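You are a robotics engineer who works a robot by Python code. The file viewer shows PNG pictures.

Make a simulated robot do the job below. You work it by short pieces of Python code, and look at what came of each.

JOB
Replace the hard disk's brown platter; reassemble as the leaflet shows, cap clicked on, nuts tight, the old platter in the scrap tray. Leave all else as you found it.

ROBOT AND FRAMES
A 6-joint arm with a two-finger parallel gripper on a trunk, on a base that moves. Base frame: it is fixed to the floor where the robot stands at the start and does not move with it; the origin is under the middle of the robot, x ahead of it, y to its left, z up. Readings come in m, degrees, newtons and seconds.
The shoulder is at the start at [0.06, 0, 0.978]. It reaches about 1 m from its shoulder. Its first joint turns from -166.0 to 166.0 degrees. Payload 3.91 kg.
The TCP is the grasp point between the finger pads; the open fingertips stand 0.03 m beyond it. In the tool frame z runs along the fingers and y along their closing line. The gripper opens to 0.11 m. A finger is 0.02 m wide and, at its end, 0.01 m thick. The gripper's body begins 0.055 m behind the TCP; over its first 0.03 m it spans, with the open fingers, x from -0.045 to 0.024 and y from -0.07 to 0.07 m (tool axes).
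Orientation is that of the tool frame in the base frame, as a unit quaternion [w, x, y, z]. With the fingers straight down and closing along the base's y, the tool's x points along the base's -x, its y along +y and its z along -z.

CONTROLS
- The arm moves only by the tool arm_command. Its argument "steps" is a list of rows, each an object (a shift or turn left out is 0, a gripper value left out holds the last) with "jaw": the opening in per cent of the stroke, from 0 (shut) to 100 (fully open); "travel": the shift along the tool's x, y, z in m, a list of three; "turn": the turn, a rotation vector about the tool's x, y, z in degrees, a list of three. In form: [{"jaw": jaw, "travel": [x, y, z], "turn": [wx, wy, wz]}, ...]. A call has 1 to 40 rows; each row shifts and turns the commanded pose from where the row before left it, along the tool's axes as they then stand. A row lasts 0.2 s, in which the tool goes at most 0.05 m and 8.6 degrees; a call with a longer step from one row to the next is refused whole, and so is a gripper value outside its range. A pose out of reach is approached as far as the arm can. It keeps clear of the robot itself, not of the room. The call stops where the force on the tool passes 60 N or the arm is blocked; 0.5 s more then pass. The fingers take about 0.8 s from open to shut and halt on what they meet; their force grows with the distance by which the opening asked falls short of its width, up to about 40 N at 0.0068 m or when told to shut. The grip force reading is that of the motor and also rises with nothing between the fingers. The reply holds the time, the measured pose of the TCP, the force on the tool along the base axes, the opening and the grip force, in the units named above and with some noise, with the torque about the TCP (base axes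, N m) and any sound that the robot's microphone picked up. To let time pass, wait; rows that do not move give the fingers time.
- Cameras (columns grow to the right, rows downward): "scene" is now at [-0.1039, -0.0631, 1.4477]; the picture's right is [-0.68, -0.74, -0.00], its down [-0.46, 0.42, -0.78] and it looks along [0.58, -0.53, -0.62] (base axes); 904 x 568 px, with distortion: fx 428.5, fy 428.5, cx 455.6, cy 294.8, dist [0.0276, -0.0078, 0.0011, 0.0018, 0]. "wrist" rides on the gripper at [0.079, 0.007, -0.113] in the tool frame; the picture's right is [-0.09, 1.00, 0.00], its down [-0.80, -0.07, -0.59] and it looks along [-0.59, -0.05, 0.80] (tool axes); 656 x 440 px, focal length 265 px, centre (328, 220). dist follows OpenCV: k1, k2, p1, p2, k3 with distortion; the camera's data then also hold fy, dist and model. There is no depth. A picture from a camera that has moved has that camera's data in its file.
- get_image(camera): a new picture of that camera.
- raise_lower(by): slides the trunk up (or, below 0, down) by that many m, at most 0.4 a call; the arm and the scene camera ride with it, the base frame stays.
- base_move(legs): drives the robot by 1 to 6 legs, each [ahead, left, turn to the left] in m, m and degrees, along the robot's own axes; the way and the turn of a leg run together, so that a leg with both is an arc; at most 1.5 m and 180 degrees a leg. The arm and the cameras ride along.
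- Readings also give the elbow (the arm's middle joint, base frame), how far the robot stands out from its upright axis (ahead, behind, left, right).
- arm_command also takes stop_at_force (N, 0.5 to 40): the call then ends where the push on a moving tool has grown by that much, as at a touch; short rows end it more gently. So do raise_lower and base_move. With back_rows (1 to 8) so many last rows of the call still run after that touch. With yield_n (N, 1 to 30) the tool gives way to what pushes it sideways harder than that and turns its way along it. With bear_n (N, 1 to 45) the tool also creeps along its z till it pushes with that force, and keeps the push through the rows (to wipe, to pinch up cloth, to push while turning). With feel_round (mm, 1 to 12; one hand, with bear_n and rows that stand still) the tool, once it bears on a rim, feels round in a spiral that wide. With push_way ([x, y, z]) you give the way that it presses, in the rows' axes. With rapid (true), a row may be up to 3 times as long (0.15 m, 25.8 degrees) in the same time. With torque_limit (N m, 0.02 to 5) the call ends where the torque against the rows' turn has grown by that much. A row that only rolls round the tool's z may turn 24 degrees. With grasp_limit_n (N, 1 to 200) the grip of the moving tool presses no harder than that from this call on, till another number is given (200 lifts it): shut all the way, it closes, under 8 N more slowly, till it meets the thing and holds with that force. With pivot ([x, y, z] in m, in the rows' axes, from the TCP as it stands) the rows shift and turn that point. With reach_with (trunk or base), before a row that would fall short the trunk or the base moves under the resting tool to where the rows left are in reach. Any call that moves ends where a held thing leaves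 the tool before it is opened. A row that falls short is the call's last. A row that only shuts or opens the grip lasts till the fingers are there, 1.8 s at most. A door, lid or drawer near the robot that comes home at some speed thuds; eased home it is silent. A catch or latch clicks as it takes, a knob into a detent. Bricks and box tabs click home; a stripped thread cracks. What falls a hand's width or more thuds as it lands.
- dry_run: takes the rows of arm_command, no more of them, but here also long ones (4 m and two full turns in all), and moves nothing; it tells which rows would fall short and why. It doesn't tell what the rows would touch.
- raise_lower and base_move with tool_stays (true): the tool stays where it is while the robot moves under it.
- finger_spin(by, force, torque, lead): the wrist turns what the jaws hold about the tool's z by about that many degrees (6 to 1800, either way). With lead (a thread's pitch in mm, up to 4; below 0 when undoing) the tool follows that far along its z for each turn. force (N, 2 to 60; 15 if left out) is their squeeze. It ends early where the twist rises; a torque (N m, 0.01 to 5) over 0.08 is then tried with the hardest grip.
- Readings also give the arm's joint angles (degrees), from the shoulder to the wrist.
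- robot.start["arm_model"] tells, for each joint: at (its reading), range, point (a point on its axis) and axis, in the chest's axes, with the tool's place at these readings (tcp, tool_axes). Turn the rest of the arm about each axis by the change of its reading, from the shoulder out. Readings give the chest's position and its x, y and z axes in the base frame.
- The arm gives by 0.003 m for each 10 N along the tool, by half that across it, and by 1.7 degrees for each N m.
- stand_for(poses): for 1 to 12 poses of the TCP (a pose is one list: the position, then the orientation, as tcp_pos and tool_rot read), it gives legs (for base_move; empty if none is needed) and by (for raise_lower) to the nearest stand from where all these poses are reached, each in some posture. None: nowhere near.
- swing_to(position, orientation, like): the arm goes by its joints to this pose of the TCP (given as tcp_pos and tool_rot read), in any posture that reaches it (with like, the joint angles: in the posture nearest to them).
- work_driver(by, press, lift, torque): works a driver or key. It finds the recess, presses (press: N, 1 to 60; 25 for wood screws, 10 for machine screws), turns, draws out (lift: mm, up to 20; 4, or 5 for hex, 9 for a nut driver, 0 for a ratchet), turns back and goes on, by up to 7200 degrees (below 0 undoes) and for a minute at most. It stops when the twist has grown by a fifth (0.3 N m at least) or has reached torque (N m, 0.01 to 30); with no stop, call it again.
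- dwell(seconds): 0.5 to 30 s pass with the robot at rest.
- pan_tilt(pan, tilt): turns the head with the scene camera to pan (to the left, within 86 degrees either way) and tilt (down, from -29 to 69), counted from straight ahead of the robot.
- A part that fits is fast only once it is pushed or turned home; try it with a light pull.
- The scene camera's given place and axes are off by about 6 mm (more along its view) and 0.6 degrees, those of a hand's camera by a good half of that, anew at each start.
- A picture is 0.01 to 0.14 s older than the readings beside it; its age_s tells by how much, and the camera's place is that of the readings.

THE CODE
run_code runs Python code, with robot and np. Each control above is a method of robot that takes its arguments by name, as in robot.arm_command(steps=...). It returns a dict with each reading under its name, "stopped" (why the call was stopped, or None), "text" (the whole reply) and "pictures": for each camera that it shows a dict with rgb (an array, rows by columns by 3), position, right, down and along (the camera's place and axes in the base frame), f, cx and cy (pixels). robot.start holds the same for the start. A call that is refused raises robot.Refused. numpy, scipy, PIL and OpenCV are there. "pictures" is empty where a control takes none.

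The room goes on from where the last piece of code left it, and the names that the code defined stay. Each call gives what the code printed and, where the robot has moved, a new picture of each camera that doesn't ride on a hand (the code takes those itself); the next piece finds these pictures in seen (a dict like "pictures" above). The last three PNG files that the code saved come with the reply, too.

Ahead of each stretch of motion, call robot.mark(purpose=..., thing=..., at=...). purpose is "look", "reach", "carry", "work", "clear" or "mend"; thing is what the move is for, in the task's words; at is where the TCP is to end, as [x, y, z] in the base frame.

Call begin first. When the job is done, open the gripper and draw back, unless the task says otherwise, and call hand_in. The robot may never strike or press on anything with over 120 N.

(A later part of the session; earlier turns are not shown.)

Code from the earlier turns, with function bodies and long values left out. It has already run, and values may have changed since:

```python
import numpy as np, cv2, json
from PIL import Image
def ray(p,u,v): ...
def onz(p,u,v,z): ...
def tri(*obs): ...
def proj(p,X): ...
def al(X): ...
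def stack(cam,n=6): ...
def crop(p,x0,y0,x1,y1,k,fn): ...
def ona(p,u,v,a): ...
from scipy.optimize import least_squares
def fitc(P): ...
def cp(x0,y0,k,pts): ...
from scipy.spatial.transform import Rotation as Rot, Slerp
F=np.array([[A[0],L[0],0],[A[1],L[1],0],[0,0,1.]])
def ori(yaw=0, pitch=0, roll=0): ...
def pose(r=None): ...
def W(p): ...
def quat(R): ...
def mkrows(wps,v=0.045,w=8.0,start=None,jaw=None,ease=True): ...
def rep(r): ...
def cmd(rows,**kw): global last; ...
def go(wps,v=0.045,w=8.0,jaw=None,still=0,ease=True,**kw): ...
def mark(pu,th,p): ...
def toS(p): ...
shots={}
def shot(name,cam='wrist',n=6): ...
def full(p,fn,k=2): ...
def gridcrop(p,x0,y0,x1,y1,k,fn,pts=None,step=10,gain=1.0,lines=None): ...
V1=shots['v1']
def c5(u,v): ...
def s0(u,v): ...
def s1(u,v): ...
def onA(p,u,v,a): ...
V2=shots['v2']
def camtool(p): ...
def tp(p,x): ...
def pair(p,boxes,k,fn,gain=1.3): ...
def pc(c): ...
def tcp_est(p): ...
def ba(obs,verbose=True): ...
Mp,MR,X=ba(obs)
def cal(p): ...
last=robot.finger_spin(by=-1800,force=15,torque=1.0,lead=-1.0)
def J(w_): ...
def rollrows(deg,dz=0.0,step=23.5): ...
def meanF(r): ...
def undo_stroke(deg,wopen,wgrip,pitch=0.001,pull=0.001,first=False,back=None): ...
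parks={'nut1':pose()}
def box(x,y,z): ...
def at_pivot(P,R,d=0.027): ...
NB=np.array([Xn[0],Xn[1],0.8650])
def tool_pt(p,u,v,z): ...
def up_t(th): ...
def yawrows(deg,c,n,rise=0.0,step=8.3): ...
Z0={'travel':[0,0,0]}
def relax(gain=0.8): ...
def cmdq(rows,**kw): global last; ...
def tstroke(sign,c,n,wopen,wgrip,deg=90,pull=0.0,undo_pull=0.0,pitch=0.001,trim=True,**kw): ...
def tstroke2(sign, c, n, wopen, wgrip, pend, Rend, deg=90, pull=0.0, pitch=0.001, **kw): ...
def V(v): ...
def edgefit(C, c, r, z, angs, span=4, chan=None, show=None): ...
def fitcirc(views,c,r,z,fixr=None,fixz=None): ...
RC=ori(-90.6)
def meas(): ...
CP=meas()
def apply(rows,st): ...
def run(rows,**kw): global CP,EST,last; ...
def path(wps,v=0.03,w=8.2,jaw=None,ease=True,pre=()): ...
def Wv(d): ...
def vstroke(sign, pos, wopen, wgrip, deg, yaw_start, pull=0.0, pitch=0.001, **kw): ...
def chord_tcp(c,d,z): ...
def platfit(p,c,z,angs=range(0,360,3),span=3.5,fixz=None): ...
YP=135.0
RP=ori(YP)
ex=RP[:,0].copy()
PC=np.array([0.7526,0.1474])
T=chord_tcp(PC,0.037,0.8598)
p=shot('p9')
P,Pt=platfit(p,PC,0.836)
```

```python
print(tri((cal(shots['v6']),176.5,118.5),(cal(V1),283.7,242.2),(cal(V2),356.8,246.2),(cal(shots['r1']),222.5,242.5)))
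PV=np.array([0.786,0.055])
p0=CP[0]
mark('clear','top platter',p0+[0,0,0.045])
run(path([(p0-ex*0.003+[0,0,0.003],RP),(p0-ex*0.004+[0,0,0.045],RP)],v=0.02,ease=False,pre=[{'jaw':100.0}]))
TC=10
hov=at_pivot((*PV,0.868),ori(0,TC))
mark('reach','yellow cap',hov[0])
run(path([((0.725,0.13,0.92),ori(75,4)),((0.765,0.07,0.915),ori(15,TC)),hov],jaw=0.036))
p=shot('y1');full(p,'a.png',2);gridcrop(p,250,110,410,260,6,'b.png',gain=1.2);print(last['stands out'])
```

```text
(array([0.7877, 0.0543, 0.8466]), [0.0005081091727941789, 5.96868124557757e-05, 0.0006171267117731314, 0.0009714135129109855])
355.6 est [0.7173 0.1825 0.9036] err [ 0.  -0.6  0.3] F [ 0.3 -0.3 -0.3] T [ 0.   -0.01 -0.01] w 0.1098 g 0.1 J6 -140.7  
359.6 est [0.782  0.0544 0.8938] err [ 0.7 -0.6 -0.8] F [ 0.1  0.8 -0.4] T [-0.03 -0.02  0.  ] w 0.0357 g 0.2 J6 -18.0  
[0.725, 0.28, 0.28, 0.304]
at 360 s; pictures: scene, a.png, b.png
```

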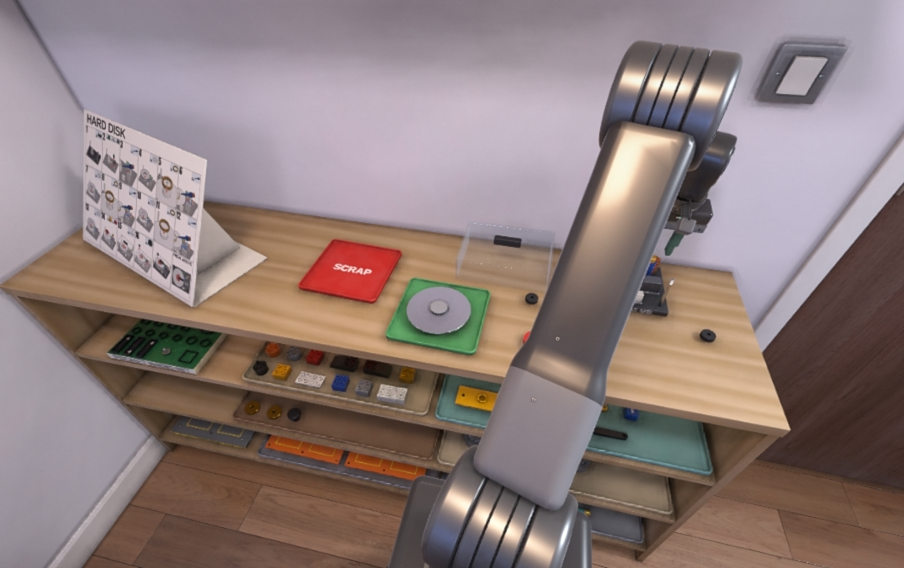

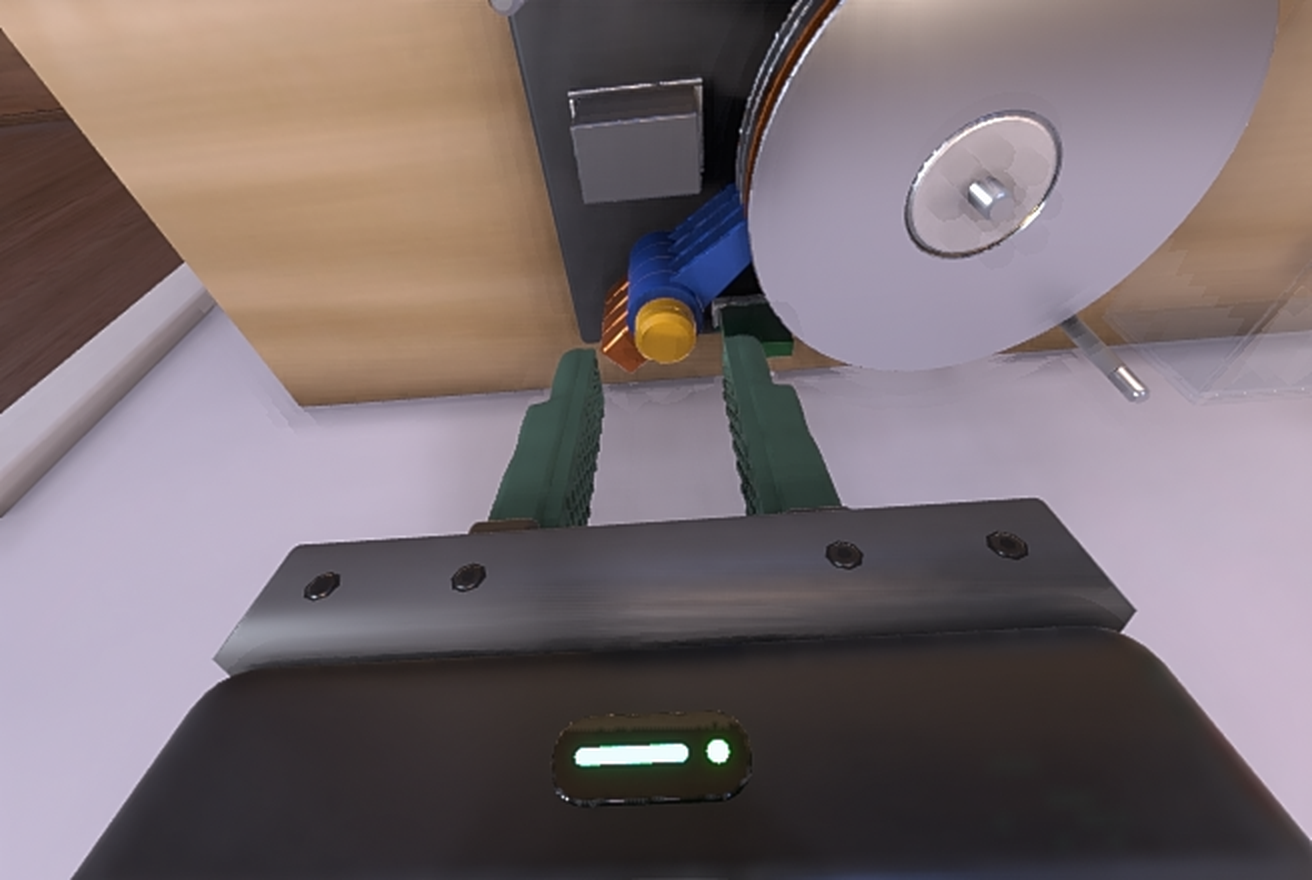

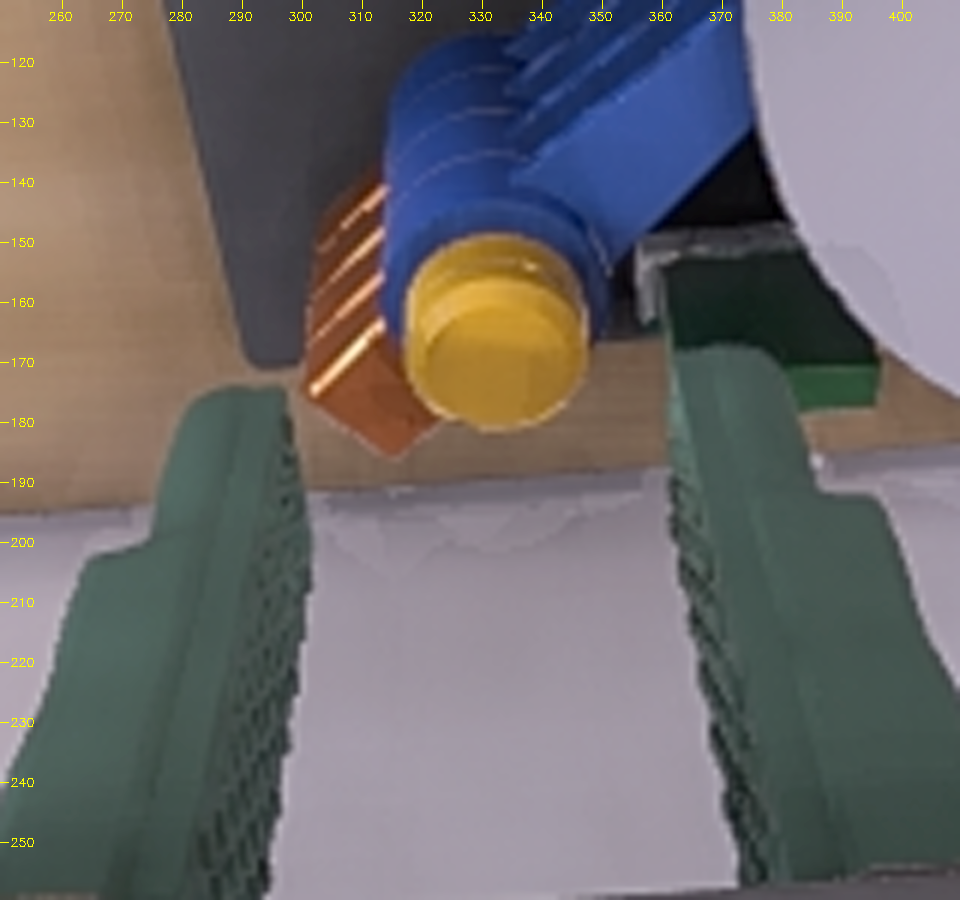

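```python
Cy=cal(shots['y1'])
Xc,e=tri((Cy,332.5,171),(cal(shots['v6']),176.5,118.5),(cal(V1),283.7,242.2),(cal(shots['r1']),222.5,242.5));print(Xc,e,onz(Cy,332.5,171,Xc[2]))
Xy=onz(Cy,332.5,171,Xc[2])
print('r',np.linalg.norm(onz(Cy,317.3,166,0.842)-onz(Cy,347.8,164,0.842))/2,np.linalg.norm(onz(Cy,313.8,156,0.834)-onz(Cy,351.3,154,0.834))/2)
print('cap bottom',onA(Cy,332,148.7,Xy[0]-0.0105),'boss top',onA(Cy,332,143,Xy[0]-0.0135),onA(Cy,331,135,Xy[0]-0.0135),onA(Cy,331,127.8,Xy[0]-0.0135),'side top',onA(Cy,332,156,Xy[0]-0.0105))
PV=Xy[:2].copy();TC=4
g=at_pivot((*PV,0.8408),ori(0,TC))
mark('reach','yellow cap',g[0])
run(path([(g[0]+[0,0,0.012],g[1]),g],v=0.008,w=4,jaw=0.032))
p=shot('y2');gridcrop(p,270,130,390,240,8,'b.png',gain=1.2)
```

```text
[0.788  0.0547 0.8469] [0.0014898341277146186, 0.0011341968703072354, 0.0006174719336778415, 0.0006133497346469093] [0.789  0.056  0.8469]
r 0.010117689843280384 0.012691949792332085
cap bottom [0.7785 0.0567 0.8372] boss top [0.7755 0.057  0.8353] [0.7755 0.0566 0.8249] [0.7755 0.0568 0.815 ] side top [0.7785 0.0565 0.8457]
360.9 est [0.7892 0.0562 0.8675] err [ 2.1  0.1 -0.7] F [-0.4  0.8  1.7] T [-0.05 -0.04  0.01] w 0.0318 g 0.0 J6 -16.7
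at 361 s; pictures: scene, b.png
```

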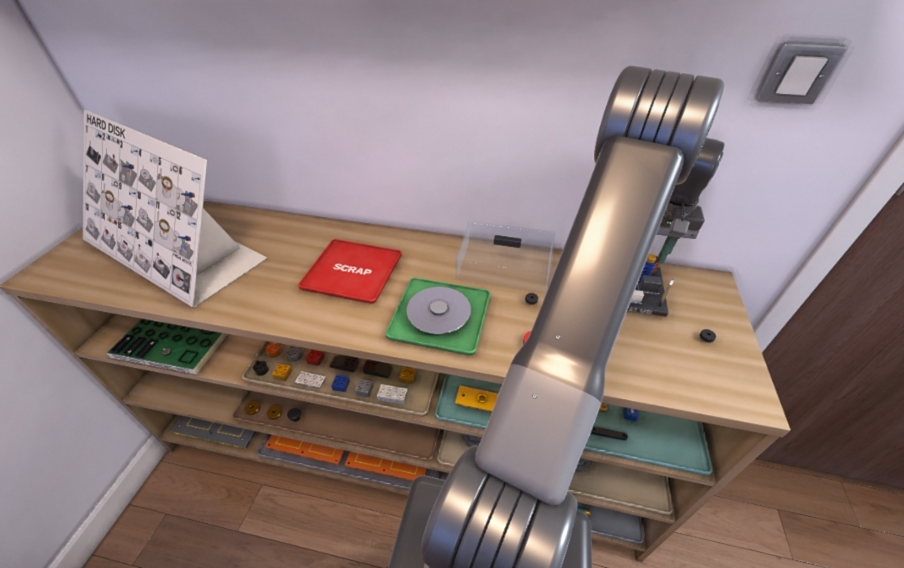

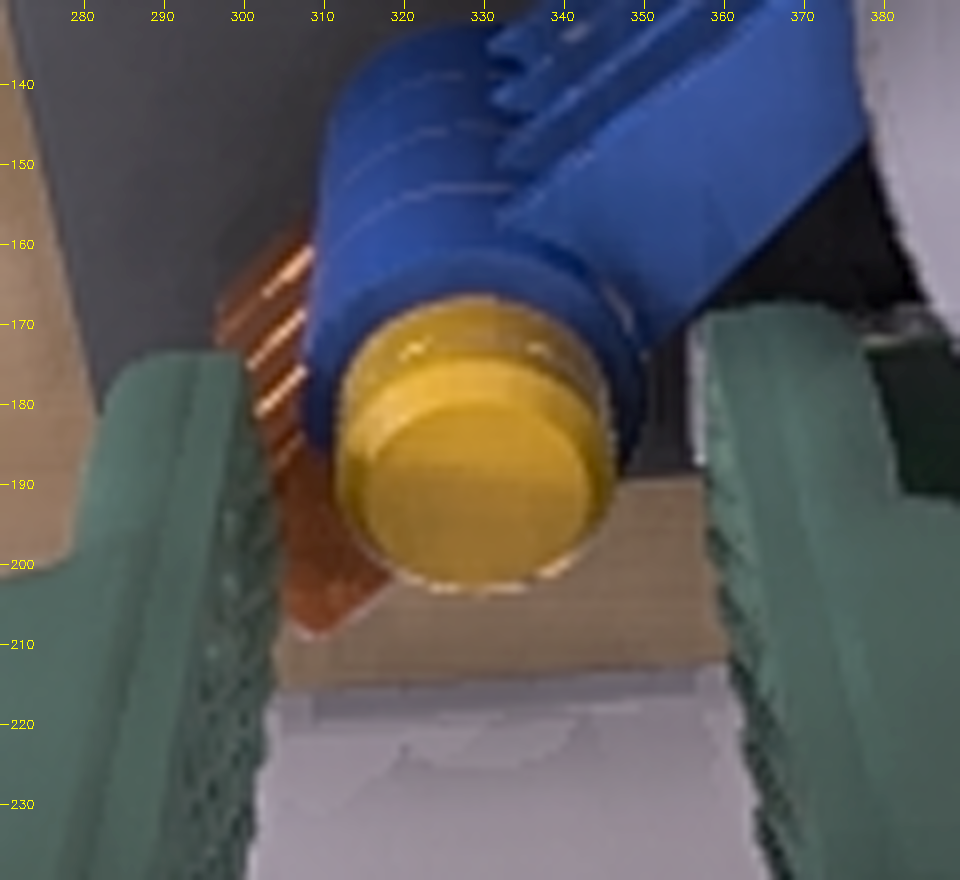

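```python
ct=tool_pt(shots['y2'],329.3,192,0.847);print(ct,onz(cal(shots['y2']),329.3,192,0.847))
nc=up_t(TC)
mark('work','yellow cap',EST[0]+[0,0,0.025])
run([V((ct[0]+0.0004,ct[1],0)),Z0,{'jaw':J(0.012)},Z0,Z0])
p=shot('y3');gridcrop(p,270,130,390,240,8,'a.png',gain=1.2);cap0=EST
r=run([V(nc*0.0015)]*6+[Z0]*2,stop_at_force=25)
p=shot('y4');gridcrop(p,270,130,390,240,8,'b.png',gain=1.2)
```

```text
[ 0.0013 -0.0005  0.0205] [0.7893 0.0557 0.847 ]
362.6 est [0.7866 0.0564 0.8691] err [0.4 1.  1.3] F [ 0.4 -0.9  1.4] T [-0.    0.01 -0.03] w 0.0188 g 40.2 J6 -16.8  
364.4 est [0.7859 0.0567 0.8781] err [-0.4  0.8  1.3] F [-0.1  0.5  0.3] T [-0.   -0.01  0.01] w 0.0188 g 40.0 J6 -16.8  ['heard: pop']
at 364 s; pictures: scene, a.png, b.png
```

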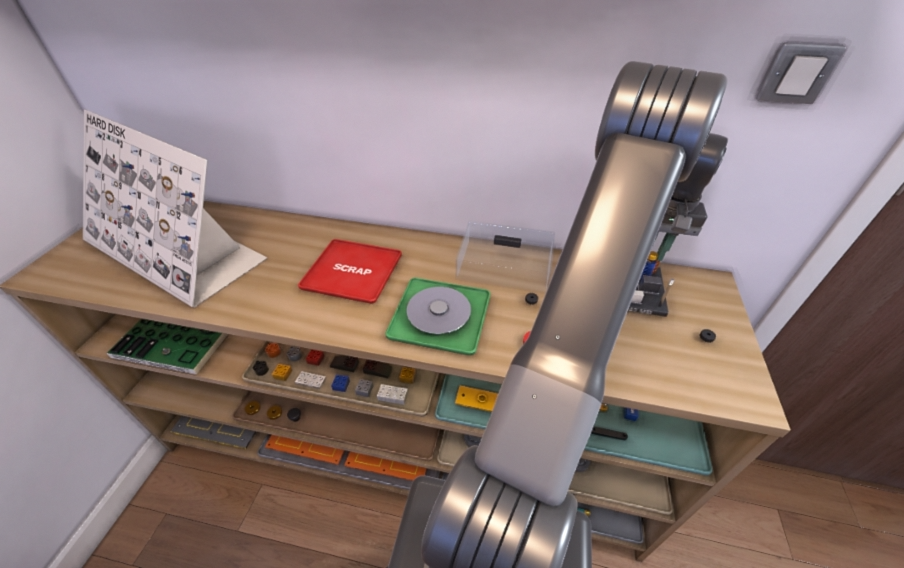

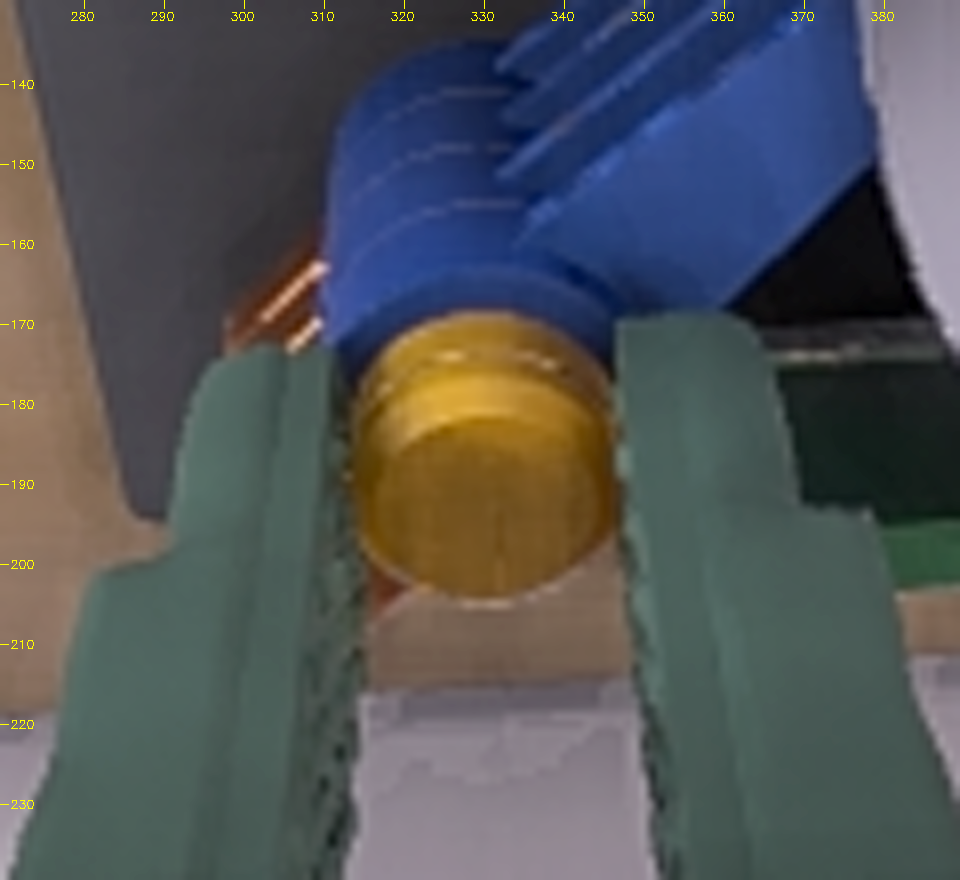

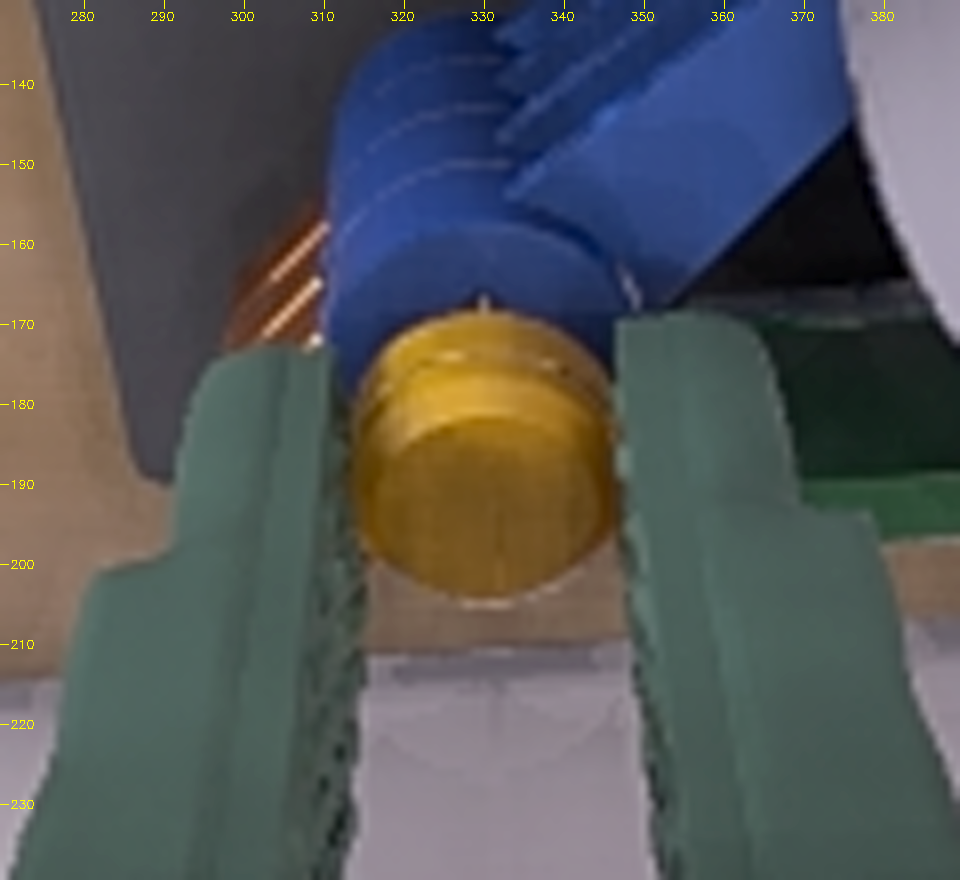

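```python
CPK=np.array([0.76,-0.045])
mark('carry','yellow cap',(*CPK,0.814))
run(path([((0.7855,0.0565,0.892),ori(0,TC)),((0.785,0.04,0.90),ori(0,TC))],v=0.012,ease=False))
p=shot('y5');gridcrop(p,280,100,420,220,8,'a.png',gain=1.2)
run(path([((0.775,-0.025,0.895),ori(0,TC)),((*CPK,0.86),ori(0,TC)),((*CPK,0.824),ori(0,TC))],v=0.025))
run([V(-nc*0.003)]*2+[V(-nc*0.0015)]*8+[V(-nc*0.0002)],stop_at_force=3,back_rows=1)
parks['cap']=EST;p=shot('y6');full(p,'b.png',2)
```

```text
365.5 est [0.7846 0.0389 0.8983] err [-0.4 -1.1 -1.7] F [-0.1  0.2  0.9] T [ 0.01  0.03 -0.02] w 0.0188 g 39.8 J6 -18.2  
367.4 est [ 0.761  -0.0454  0.8235] err [ 1.  -0.4 -0.5] F [0.1 0.  0.2] T [ 0.03 -0.01 -0.01] w 0.0188 g 40.2 J6 -25.4  
370.0 est [ 0.7604 -0.045   0.8104] err [-0.   0.2  4.8] F [ 0.5  0.1 -0.6] T [ 0.01 -0.04  0.01] w 0.0188 g 40.2 J6 -25.4  ['a touch in row 9; it went on from row 11']
at 370 s; pictures: scene, a.png, b.png
```

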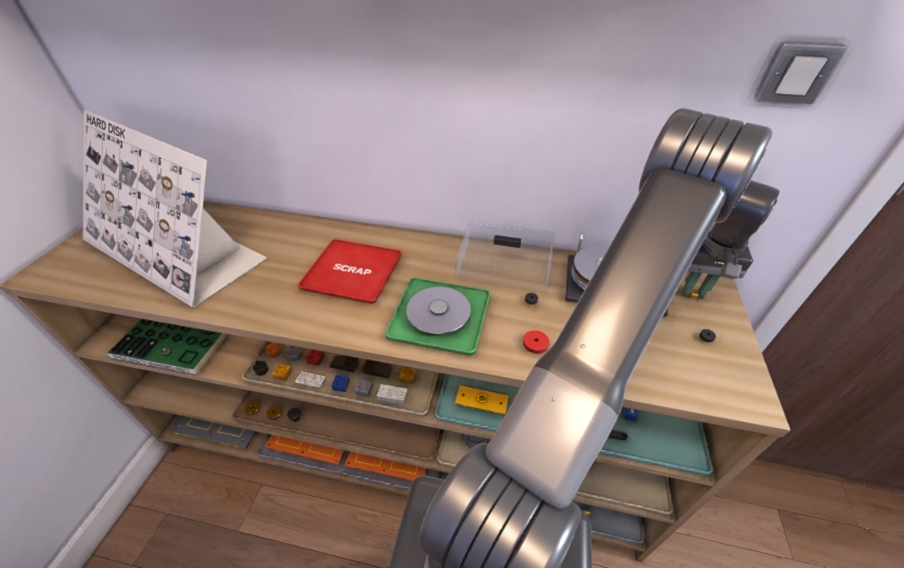

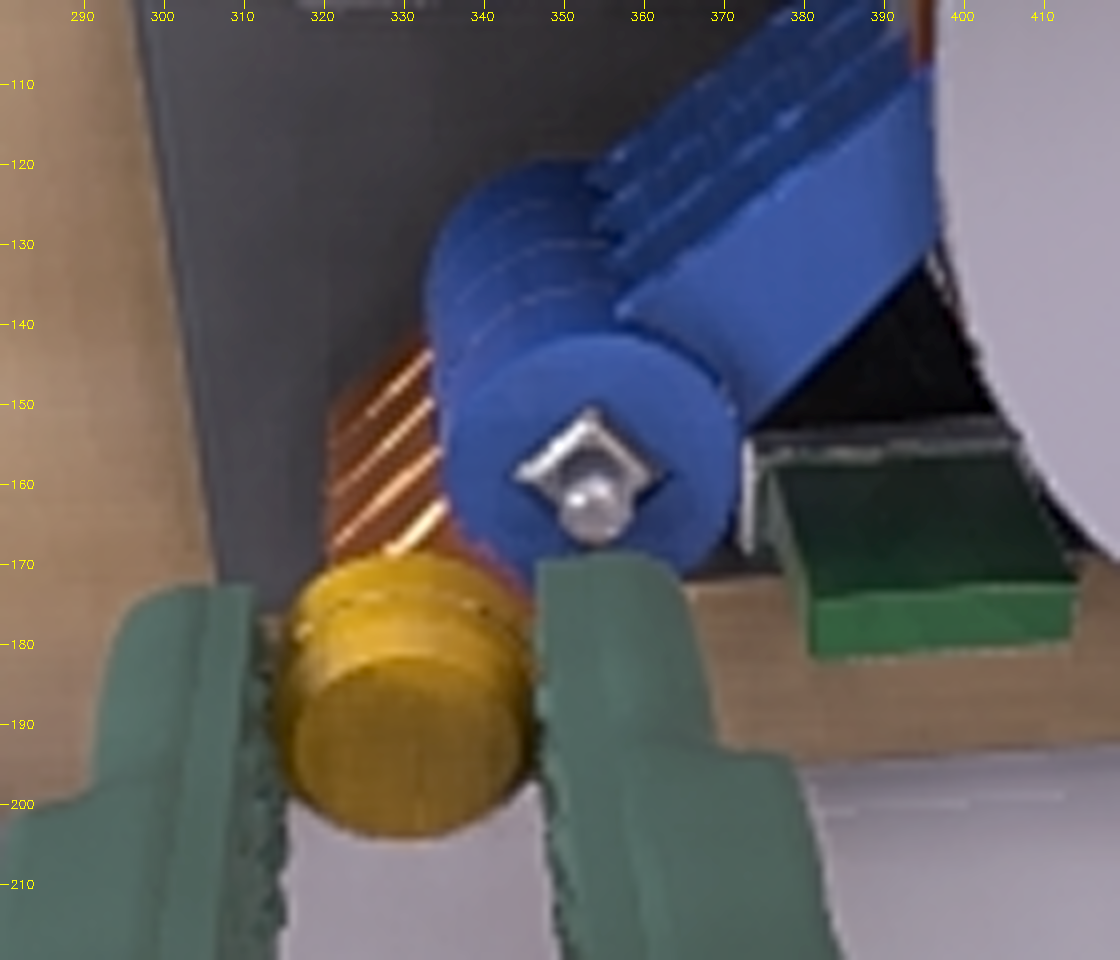

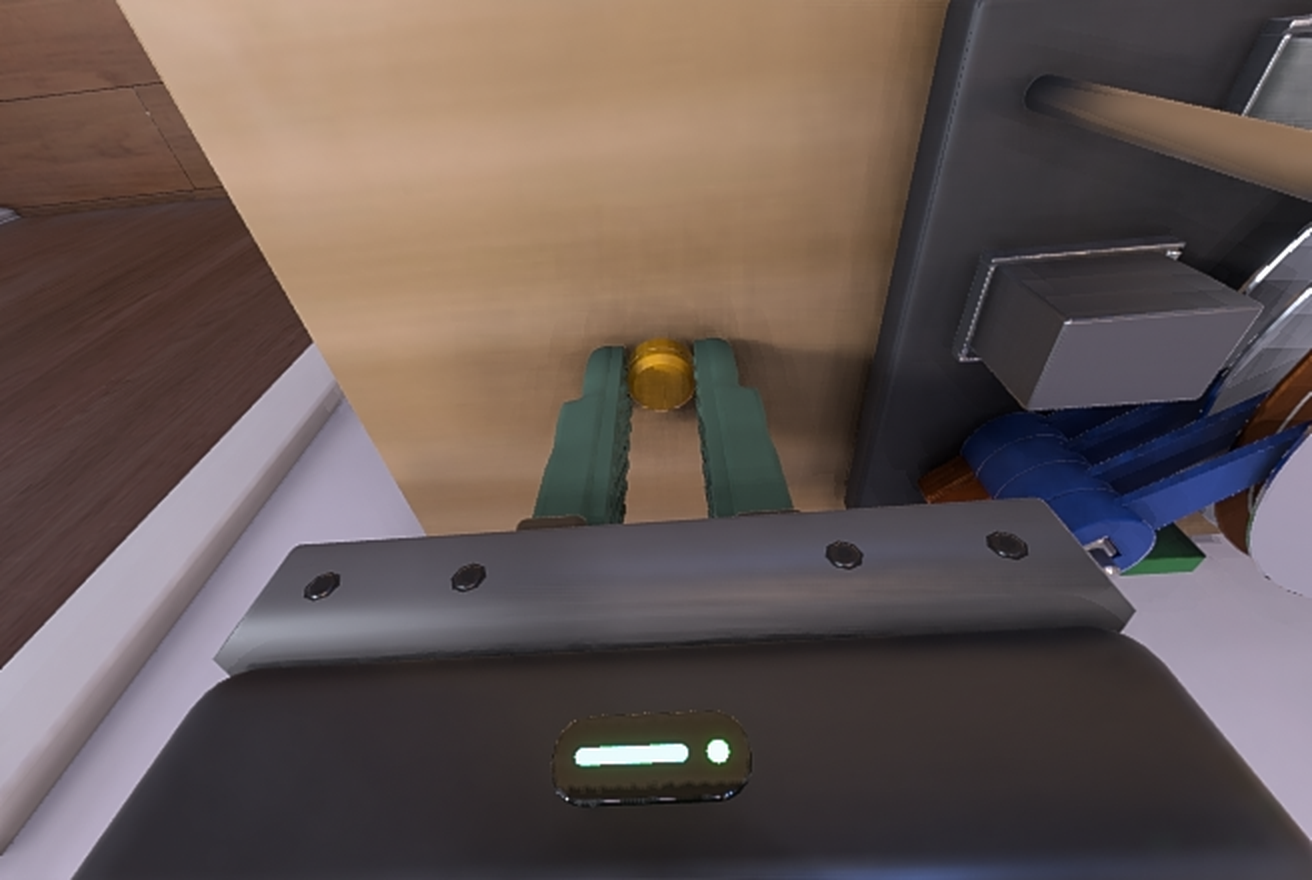

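```python
AM=robot.start['arm_model'];IDX=[0,1,3,4,5,6]
def fk(q,allp=False):
    T=np.eye(4);pts=[]
    for i in range(7):
        ax=np.array(AM['axis'][i],float);pt=np.array(AM['point'][i],float)
        pts.append(T[:3,:3]@pt+T[:3,3])
        if i==2: continue
        Rr=Rot.from_rotvec(ax/np.linalg.norm(ax)*np.radians(q[i]-AM['at'][i])).as_matrix();M=np.eye(4);M[:3,:3]=Rr;M[:3,3]=pt-Rr@pt;T=T@M
    p=T[:3,:3]@np.array(AM['tcp'])+T[:3,3];R=T[:3,:3]@Rot.from_matrix(np.array(AM['tool_axes']).T).as_matrix()
    return (p,R,pts) if allp else (p,R)
def chest(r=None):
    r=r or last;return F.T@np.array(r['chest position']),F.T@np.array(r['chest axes']).T
cp_,cR=chest();p_,R_=fk(last['joint angles']);print(cp_+cR@p_,pose()[0],cR.round(3))
def ik(p,R,q0,ch=None):
    c,cR=ch or chest();pl=cR.T@(np.array(p)-c);Rl=cR.T@R
    def f(x):
        q=np.zeros(7);q[IDX]=x;a,b=fk(q);return np.r_[(a-pl)*1000,Rot.from_matrix(Rl.T@b).as_rotvec(degrees=True)*3]
    r=least_squares(f,np.array(q0,float)[IDX]);q=np.zeros(7);q[IDX]=r.x;return q,np.linalg.norm(r.fun)
def side(tip,th,yaw=0,roll=90):
    R=ori(yaw,90-th,roll);return np.array(tip,float)-0.03*R[:,2],R
def dirv(az): return np.array([np.cos(np.radians(az)),np.sin(np.radians(az)),0])
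KP={'A1':side((0.692,0.147,0.836),35),'A2':side((0.701,0.147,0.832),5),'B':side(np.array([0.772,0.359,0.863])-0.053*dirv(15),0,15),'C':side(np.array([0.685,0.705,0.83])-0.05*dirv(25),20,25),'D':side(np.array([0.58,0.475,0.81])-0.053*dirv(5),0,5)}
for da,dl,dz in((0,0,0),(-0.06,-0.08,0),(0,-0.12,0),(-0.06,0,0.1)):
    print('base',da,dl,dz);ch=(cp_+[da,dl,dz],cR)
    for k,(p,R) in KP.items():
        q,e=ik(p,R,[0,20,0,120,0,-50,90],ch);print(' ',k,q.round(0),round(e,1))
print(robot.stand_for(poses=[W(p)+quat(R) for p,R in KP.values()])['text'])
```

```text
[ 0.7587 -0.0423  0.8099] [ 0.7591 -0.0443  0.8106] [[ 1.     0.002  0.002]
 [-0.002  1.    -0.001]
 [-0.002  0.001  1.   ]]
base 0 0 0
  A1 [ 15.  45.   0. 114. -23. -35. 100.] 0.0
  A2 [ 17.  63.   0. 114. -17. -83.  91.] 0.0
  B [ -7.  62.   0. 115.  -8. -87.  90.] 0.0
  C [-52.  54.   0.  99.  36. -47.  74.] 0.0
  D [ -57.   77.    0.  121.   53. -102.  105.] 0.0
base -0.06 -0.08 0
  A1 [  2.  46.   0. 105.  -4. -27.  92.] 0.0
  A2 [  2.  63.   0. 107.  -2. -75.  90.] 0.0
  B [-18.  62.   0. 103.   3. -75.  89.] 0.0
  C [-52.  58.   0.  81.  45. -36.  60.] 0.0
  D [-56.  70.   0. 108.  51. -89.  88.] 0.0
base 0 -0.12 0
  A1 [ -4.  43.   0. 114.   6. -32.  87.] 0.0
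  A2 [ -5.  64.   0. 116.   5. -85.  90.] 0.0
  B [-26.  61.   0. 109.  12. -81.  88.] 0.0
  C [-59.  58.   0.  81.  55. -40.  55.] 0.0
  D [-68.  69.   0. 107.  63. -89.  87.] 0.0
base -0.06 0 0.1
  A1 [ 13.  62.   0. 101. -18. -38.  96.] 0.0
  A2 [ 14.  78.   0.  98. -14. -81.  91.] 0.0
  B [ -6.  77.   0.  99.  -9. -85.  91.] 0.0
  C [-47.  69.   0.  89.  27. -50.  80.] 0.0
  D [ -47.   89.    0.  106.   43. -102.  100.] 0.0
legs: [[-0.075, 0.0, 0.0]]
by: 0.0
at 370 s; pictures: scene
```

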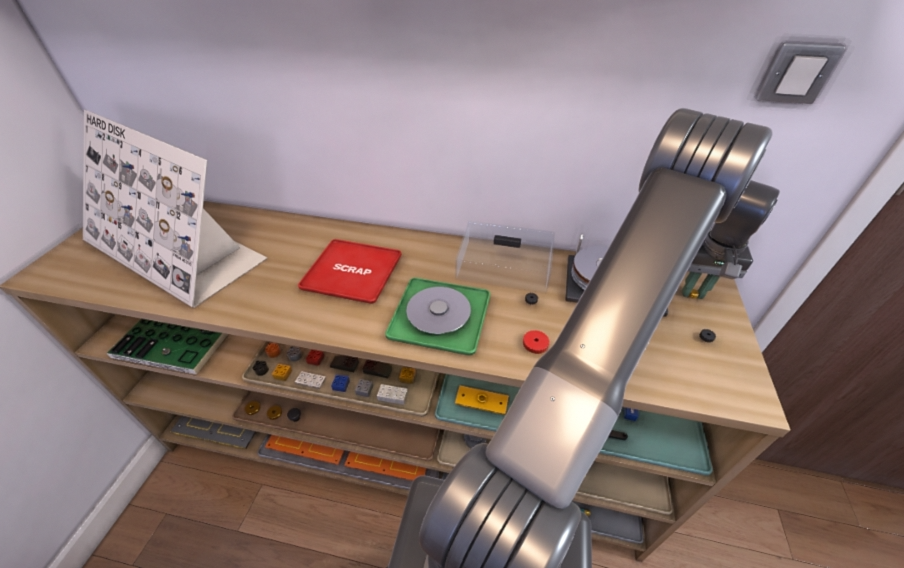

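```python
def toolray(u,v): 
    d=MR@np.array([(u-328)/264.9,(v-220)/264.9,1]);return Mp,d
for uv in[(147,272.5),(107,329.5),(521,249.5),(568,305.5)]:
    o,d=toolray(*uv);print(o+d*(0.024-o[0])/d[0])
for uv in[(375,192.5),(386,193.5),(353,169),(366,168.5)]:
    o,d=toolray(*uv);print('finger',o+d*(0.01-o[0])/d[0])
TD={'cap':(np.array([0.76,-0.045,0.811]),ori(0,4)),'cover':(np.array([0.772,0.36,0.99]),RC),'rn1':at_pivot(NB,ori(-45,17)),'rn2':at_pivot(NB,ori(45,17)),'pv':(np.array([0.788,0.055,0.90]),ori(0,4)),'D2':side(np.array([0.58,0.475,0.81])-0.085*dirv(5),0,5)}
for da,dl in((0,-0.12),(-0.02,-0.12),(-0.04,-0.10),(-0.05,-0.12)):
    r_=robot.stand_for(poses=[W(p-[da,dl,0])+quat(R) for p,R in list(KP.values())+list(TD.values())]);print(da,dl,r_['text'])
```

```text
[ 0.024  -0.0531 -0.0568]
[ 0.024  -0.0526 -0.0751]
[ 0.024  0.054 -0.057]
[ 0.024   0.0539 -0.075 ]
finger [0.01   0.0227 0.0019]
finger [0.01   0.0278 0.0002]
finger [0.01   0.014  0.0297]
finger [0.01   0.0214 0.029 ]
0 -0.12 legs: [[0.075, 0.0, 0.0]]
by: 0.0
-0.02 -0.12 legs: [[0.075, 0.0, 0.0]]
by: 0.0
-0.04 -0.1 legs: [[0.075, 0.0, 0.0]]
by: 0.0
-0.05 -0.12 legs: [[0.075, 0.0, 0.0]]
by: 0.1
at 370 s; pictures: scene
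```

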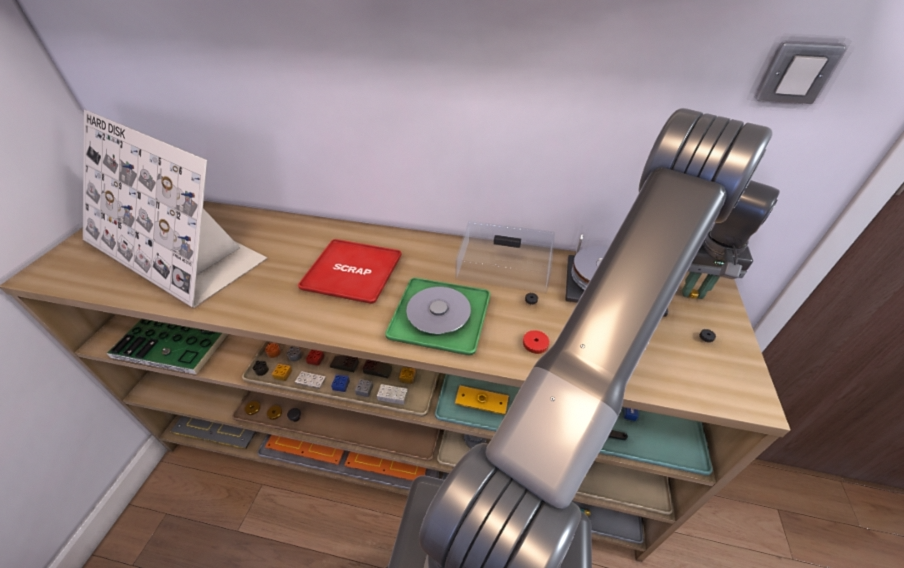

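```python
KP['D20']=side(np.array([0.58,0.475,0.81])-0.053*dirv(-12),0,-12)
for da,dl in((0,0),(0,-0.10),(0,-0.14)):
    print(da,dl,{k:robot.stand_for(poses=[W(p-[da,dl,0])+quat(R)])['text'].replace('\n',' ').replace('legs: ','').replace('by: ','') for k,(p,R) in {**KP,**TD}.items()})
```

```text
0 0 {'A1': '[] 0.0', 'A2': '[] 0.0', 'B': '[] 0.0', 'C': '[] 0.0', 'D': '[[0.0, -0.075, 0.0]] 0.0', 'D20': '[] 0.0', 'cap': '[[0.075, 0.0, 0.0]] 0.0', 'cover': '[] 0.1', 'rn1': '[] 0.0', 'rn2': '[] 0.0', 'pv': '[[0.075, 0.0, 0.0]] 0.0', 'D2': '[[-0.075, 0.0, 0.0]] 0.0'}
0 -0.1 {'A1': '[] 0.0', 'A2': '[] 0.0', 'B': '[] 0.0', 'C': '[] 0.0', 'D': '[] 0.0', 'D20': '[] 0.0', 'cap': '[[0.075, 0.0, 0.0]] 0.0', 'cover': '[[0.075, 0.0, 0.0]] 0.0', 'rn1': '[] 0.0', 'rn2': '[] 0.0', 'pv': '[[0.075, 0.0, 0.0]] 0.0', 'D2': '[] 0.0'}
0 -0.14 {'A1': '[] 0.0', 'A2': '[] 0.0', 'B': '[] 0.0', 'C': '[] 0.0', 'D': '[] 0.0', 'D20': '[] 0.0', 'cap': '[] 0.0', 'cover': '[[0.075, 0.0, 0.0]] 0.0', 'rn1': '[] 0.0', 'rn2': '[] 0.0', 'pv': '[] 0.1', 'D2': '[] 0.0'}
at 370 s; pictures: scene
```

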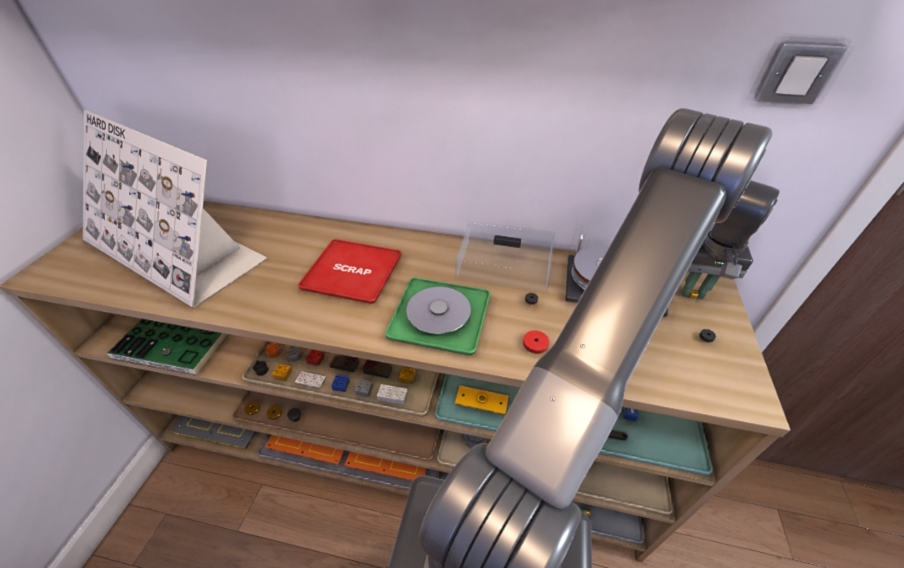

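```python
mark('clear','yellow cap',(0.64,0.15,0.95))
run(path([((0.759,-0.045,0.86),ori(0,TC)),((0.73,0.0,0.93),ori(0,8,15)),((0.645,0.20,0.945),ori(0,20,70))],pre=[{'jaw':J(0.03)}],v=0.04))
mark('reach','top platter',(0.645,0.10,0.945))
last=robot.base_move(legs=[[0,-0.10,0]]);rep(last);CP=EST=meas();print(chest())
def Lpose(Lp,th,w,yaw=0):
    R=ori(yaw,90-th,90);return np.array(Lp,float)-0.03*R[:,2]+w/2*R[:,1],R
PC=np.array([0.7535,0.1473]);AR=PC[0]-0.065
pre=Lpose((AR-0.03,PC[1],0.85),35,0.016)
q1,e=ik(*pre,[0,45,0,110,0,-30,90]);print(q1,e)
c,cR=chest();q0=np.array(last['joint angles'])
for s_ in np.linspace(0,1,7):
    p_,R_=fk(q0+(q1-q0)*s_);print((c+cR@(p_+0.03*R_[:,2])).round(3),(cR@R_[:,2]).round(2))
```

```text
373.5 est [0.6434 0.1998 0.9432] err [-1.6 -0.2 -1.8] F [-0.7 -0.8 -0.1] T [-0.01 -0.03  0.03] w 0.03 g 0.1 J6 62.6  
t 375.0 p [0.6411 0.1012 0.9427] x [-0.322  0.94  -0.113] z [ 0.342  0.004 -0.94 ] F [ 0.2  0.1 -0.4] T [ 0.02  0.01 -0.02] w 0.03 g 0.1 J [5.2, 28.0, 0.0, 95.7, 3.3, 36.4, 62.3] stop None
(array([0.0912, 0.2055, 0.9774]), array([[ 1.    ,  0.0023,  0.001 ],
       [-0.0023,  1.    , -0.0003],
       [-0.0009,  0.0003,  1.    ]]))
[ -1.1596  38.6271   0.     119.1226   1.5027 -32.8301  89.3768] 2.9071183683650515e-13
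[0.652 0.103 0.915] [ 0.34  0.   -0.94]
[0.662 0.108 0.894] [ 0.43 -0.01 -0.9 ]
[0.67  0.115 0.877] [ 0.52 -0.02 -0.85]
[0.673 0.122 0.865] [ 0.61 -0.02 -0.79]
[0.673 0.13  0.858] [ 0.69 -0.02 -0.73]
[0.67  0.139 0.855] [ 0.76 -0.01 -0.65]
[0.663 0.147 0.857] [ 0.82  0.   -0.57]
at 375 s; pictures: scene
```

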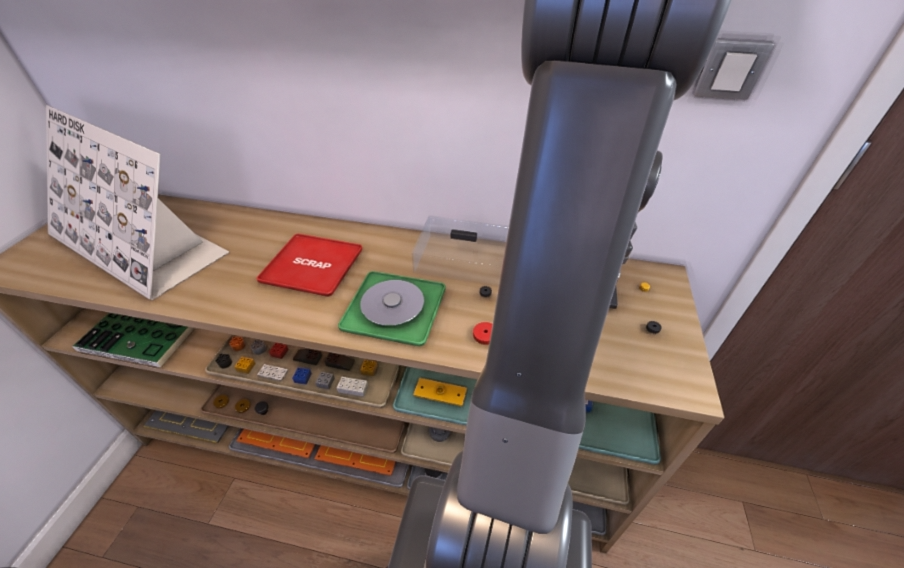

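```python
def swing(P,q):
    global last,CP,EST
    last=robot.swing_to(position=W(P[0]),orientation=quat(P[1]),like=[float(x) for x in q]);rep(last);EST=meas();CP=((EST[0]+P[0])/2,Rot.from_matrix([EST[1],P[1]]).mean().as_matrix())
def Lnow(st=None,w=None):
    t,R=st or EST;w=last['gripper_width'] if w is None else w
    return t+0.03*R[:,2]-w/2*R[:,1]
mark('reach','top platter',pre[0])
swing(pre,q1)
tgt=Lpose((AR-0.008,PC[1],0.8325),35,0.016)
run(path([tgt],v=0.012,jaw=0.016)+[Z0])
print(Lnow())
def rot90(fn): 
    Image.open(fn).rotate(90,expand=True).save(fn)
p=shot('s1',n=10);full(p,'a.png',2);rot90('a.png')
gridcrop(p,280,120,380,240,10,'b.png',gain=1.3,step=5);rot90('b.png')
```

```text
t 377.0 p [0.6399 0.148  0.8735] x [ 0.001  1.    -0.002] z [ 0.819 -0.002 -0.574] F [-0.3 -0.4  0.8] T [0.   0.01 0.03] w 0.03 g 0.1 J [-1.6, 38.6, 0.0, 119.0, 2.5, -32.7, 88.8] stop None
378.2 est [0.6605 0.1474 0.8569] err [0.  0.1 0.7] F [ 0.2  0.3 -0.7] T [0.01 0.03 0.02] w 0.0158 g 0.1 J6 88.8  
[0.6805 0.1473 0.8332]
at 378 s; pictures: scene, a.png, b.png
```

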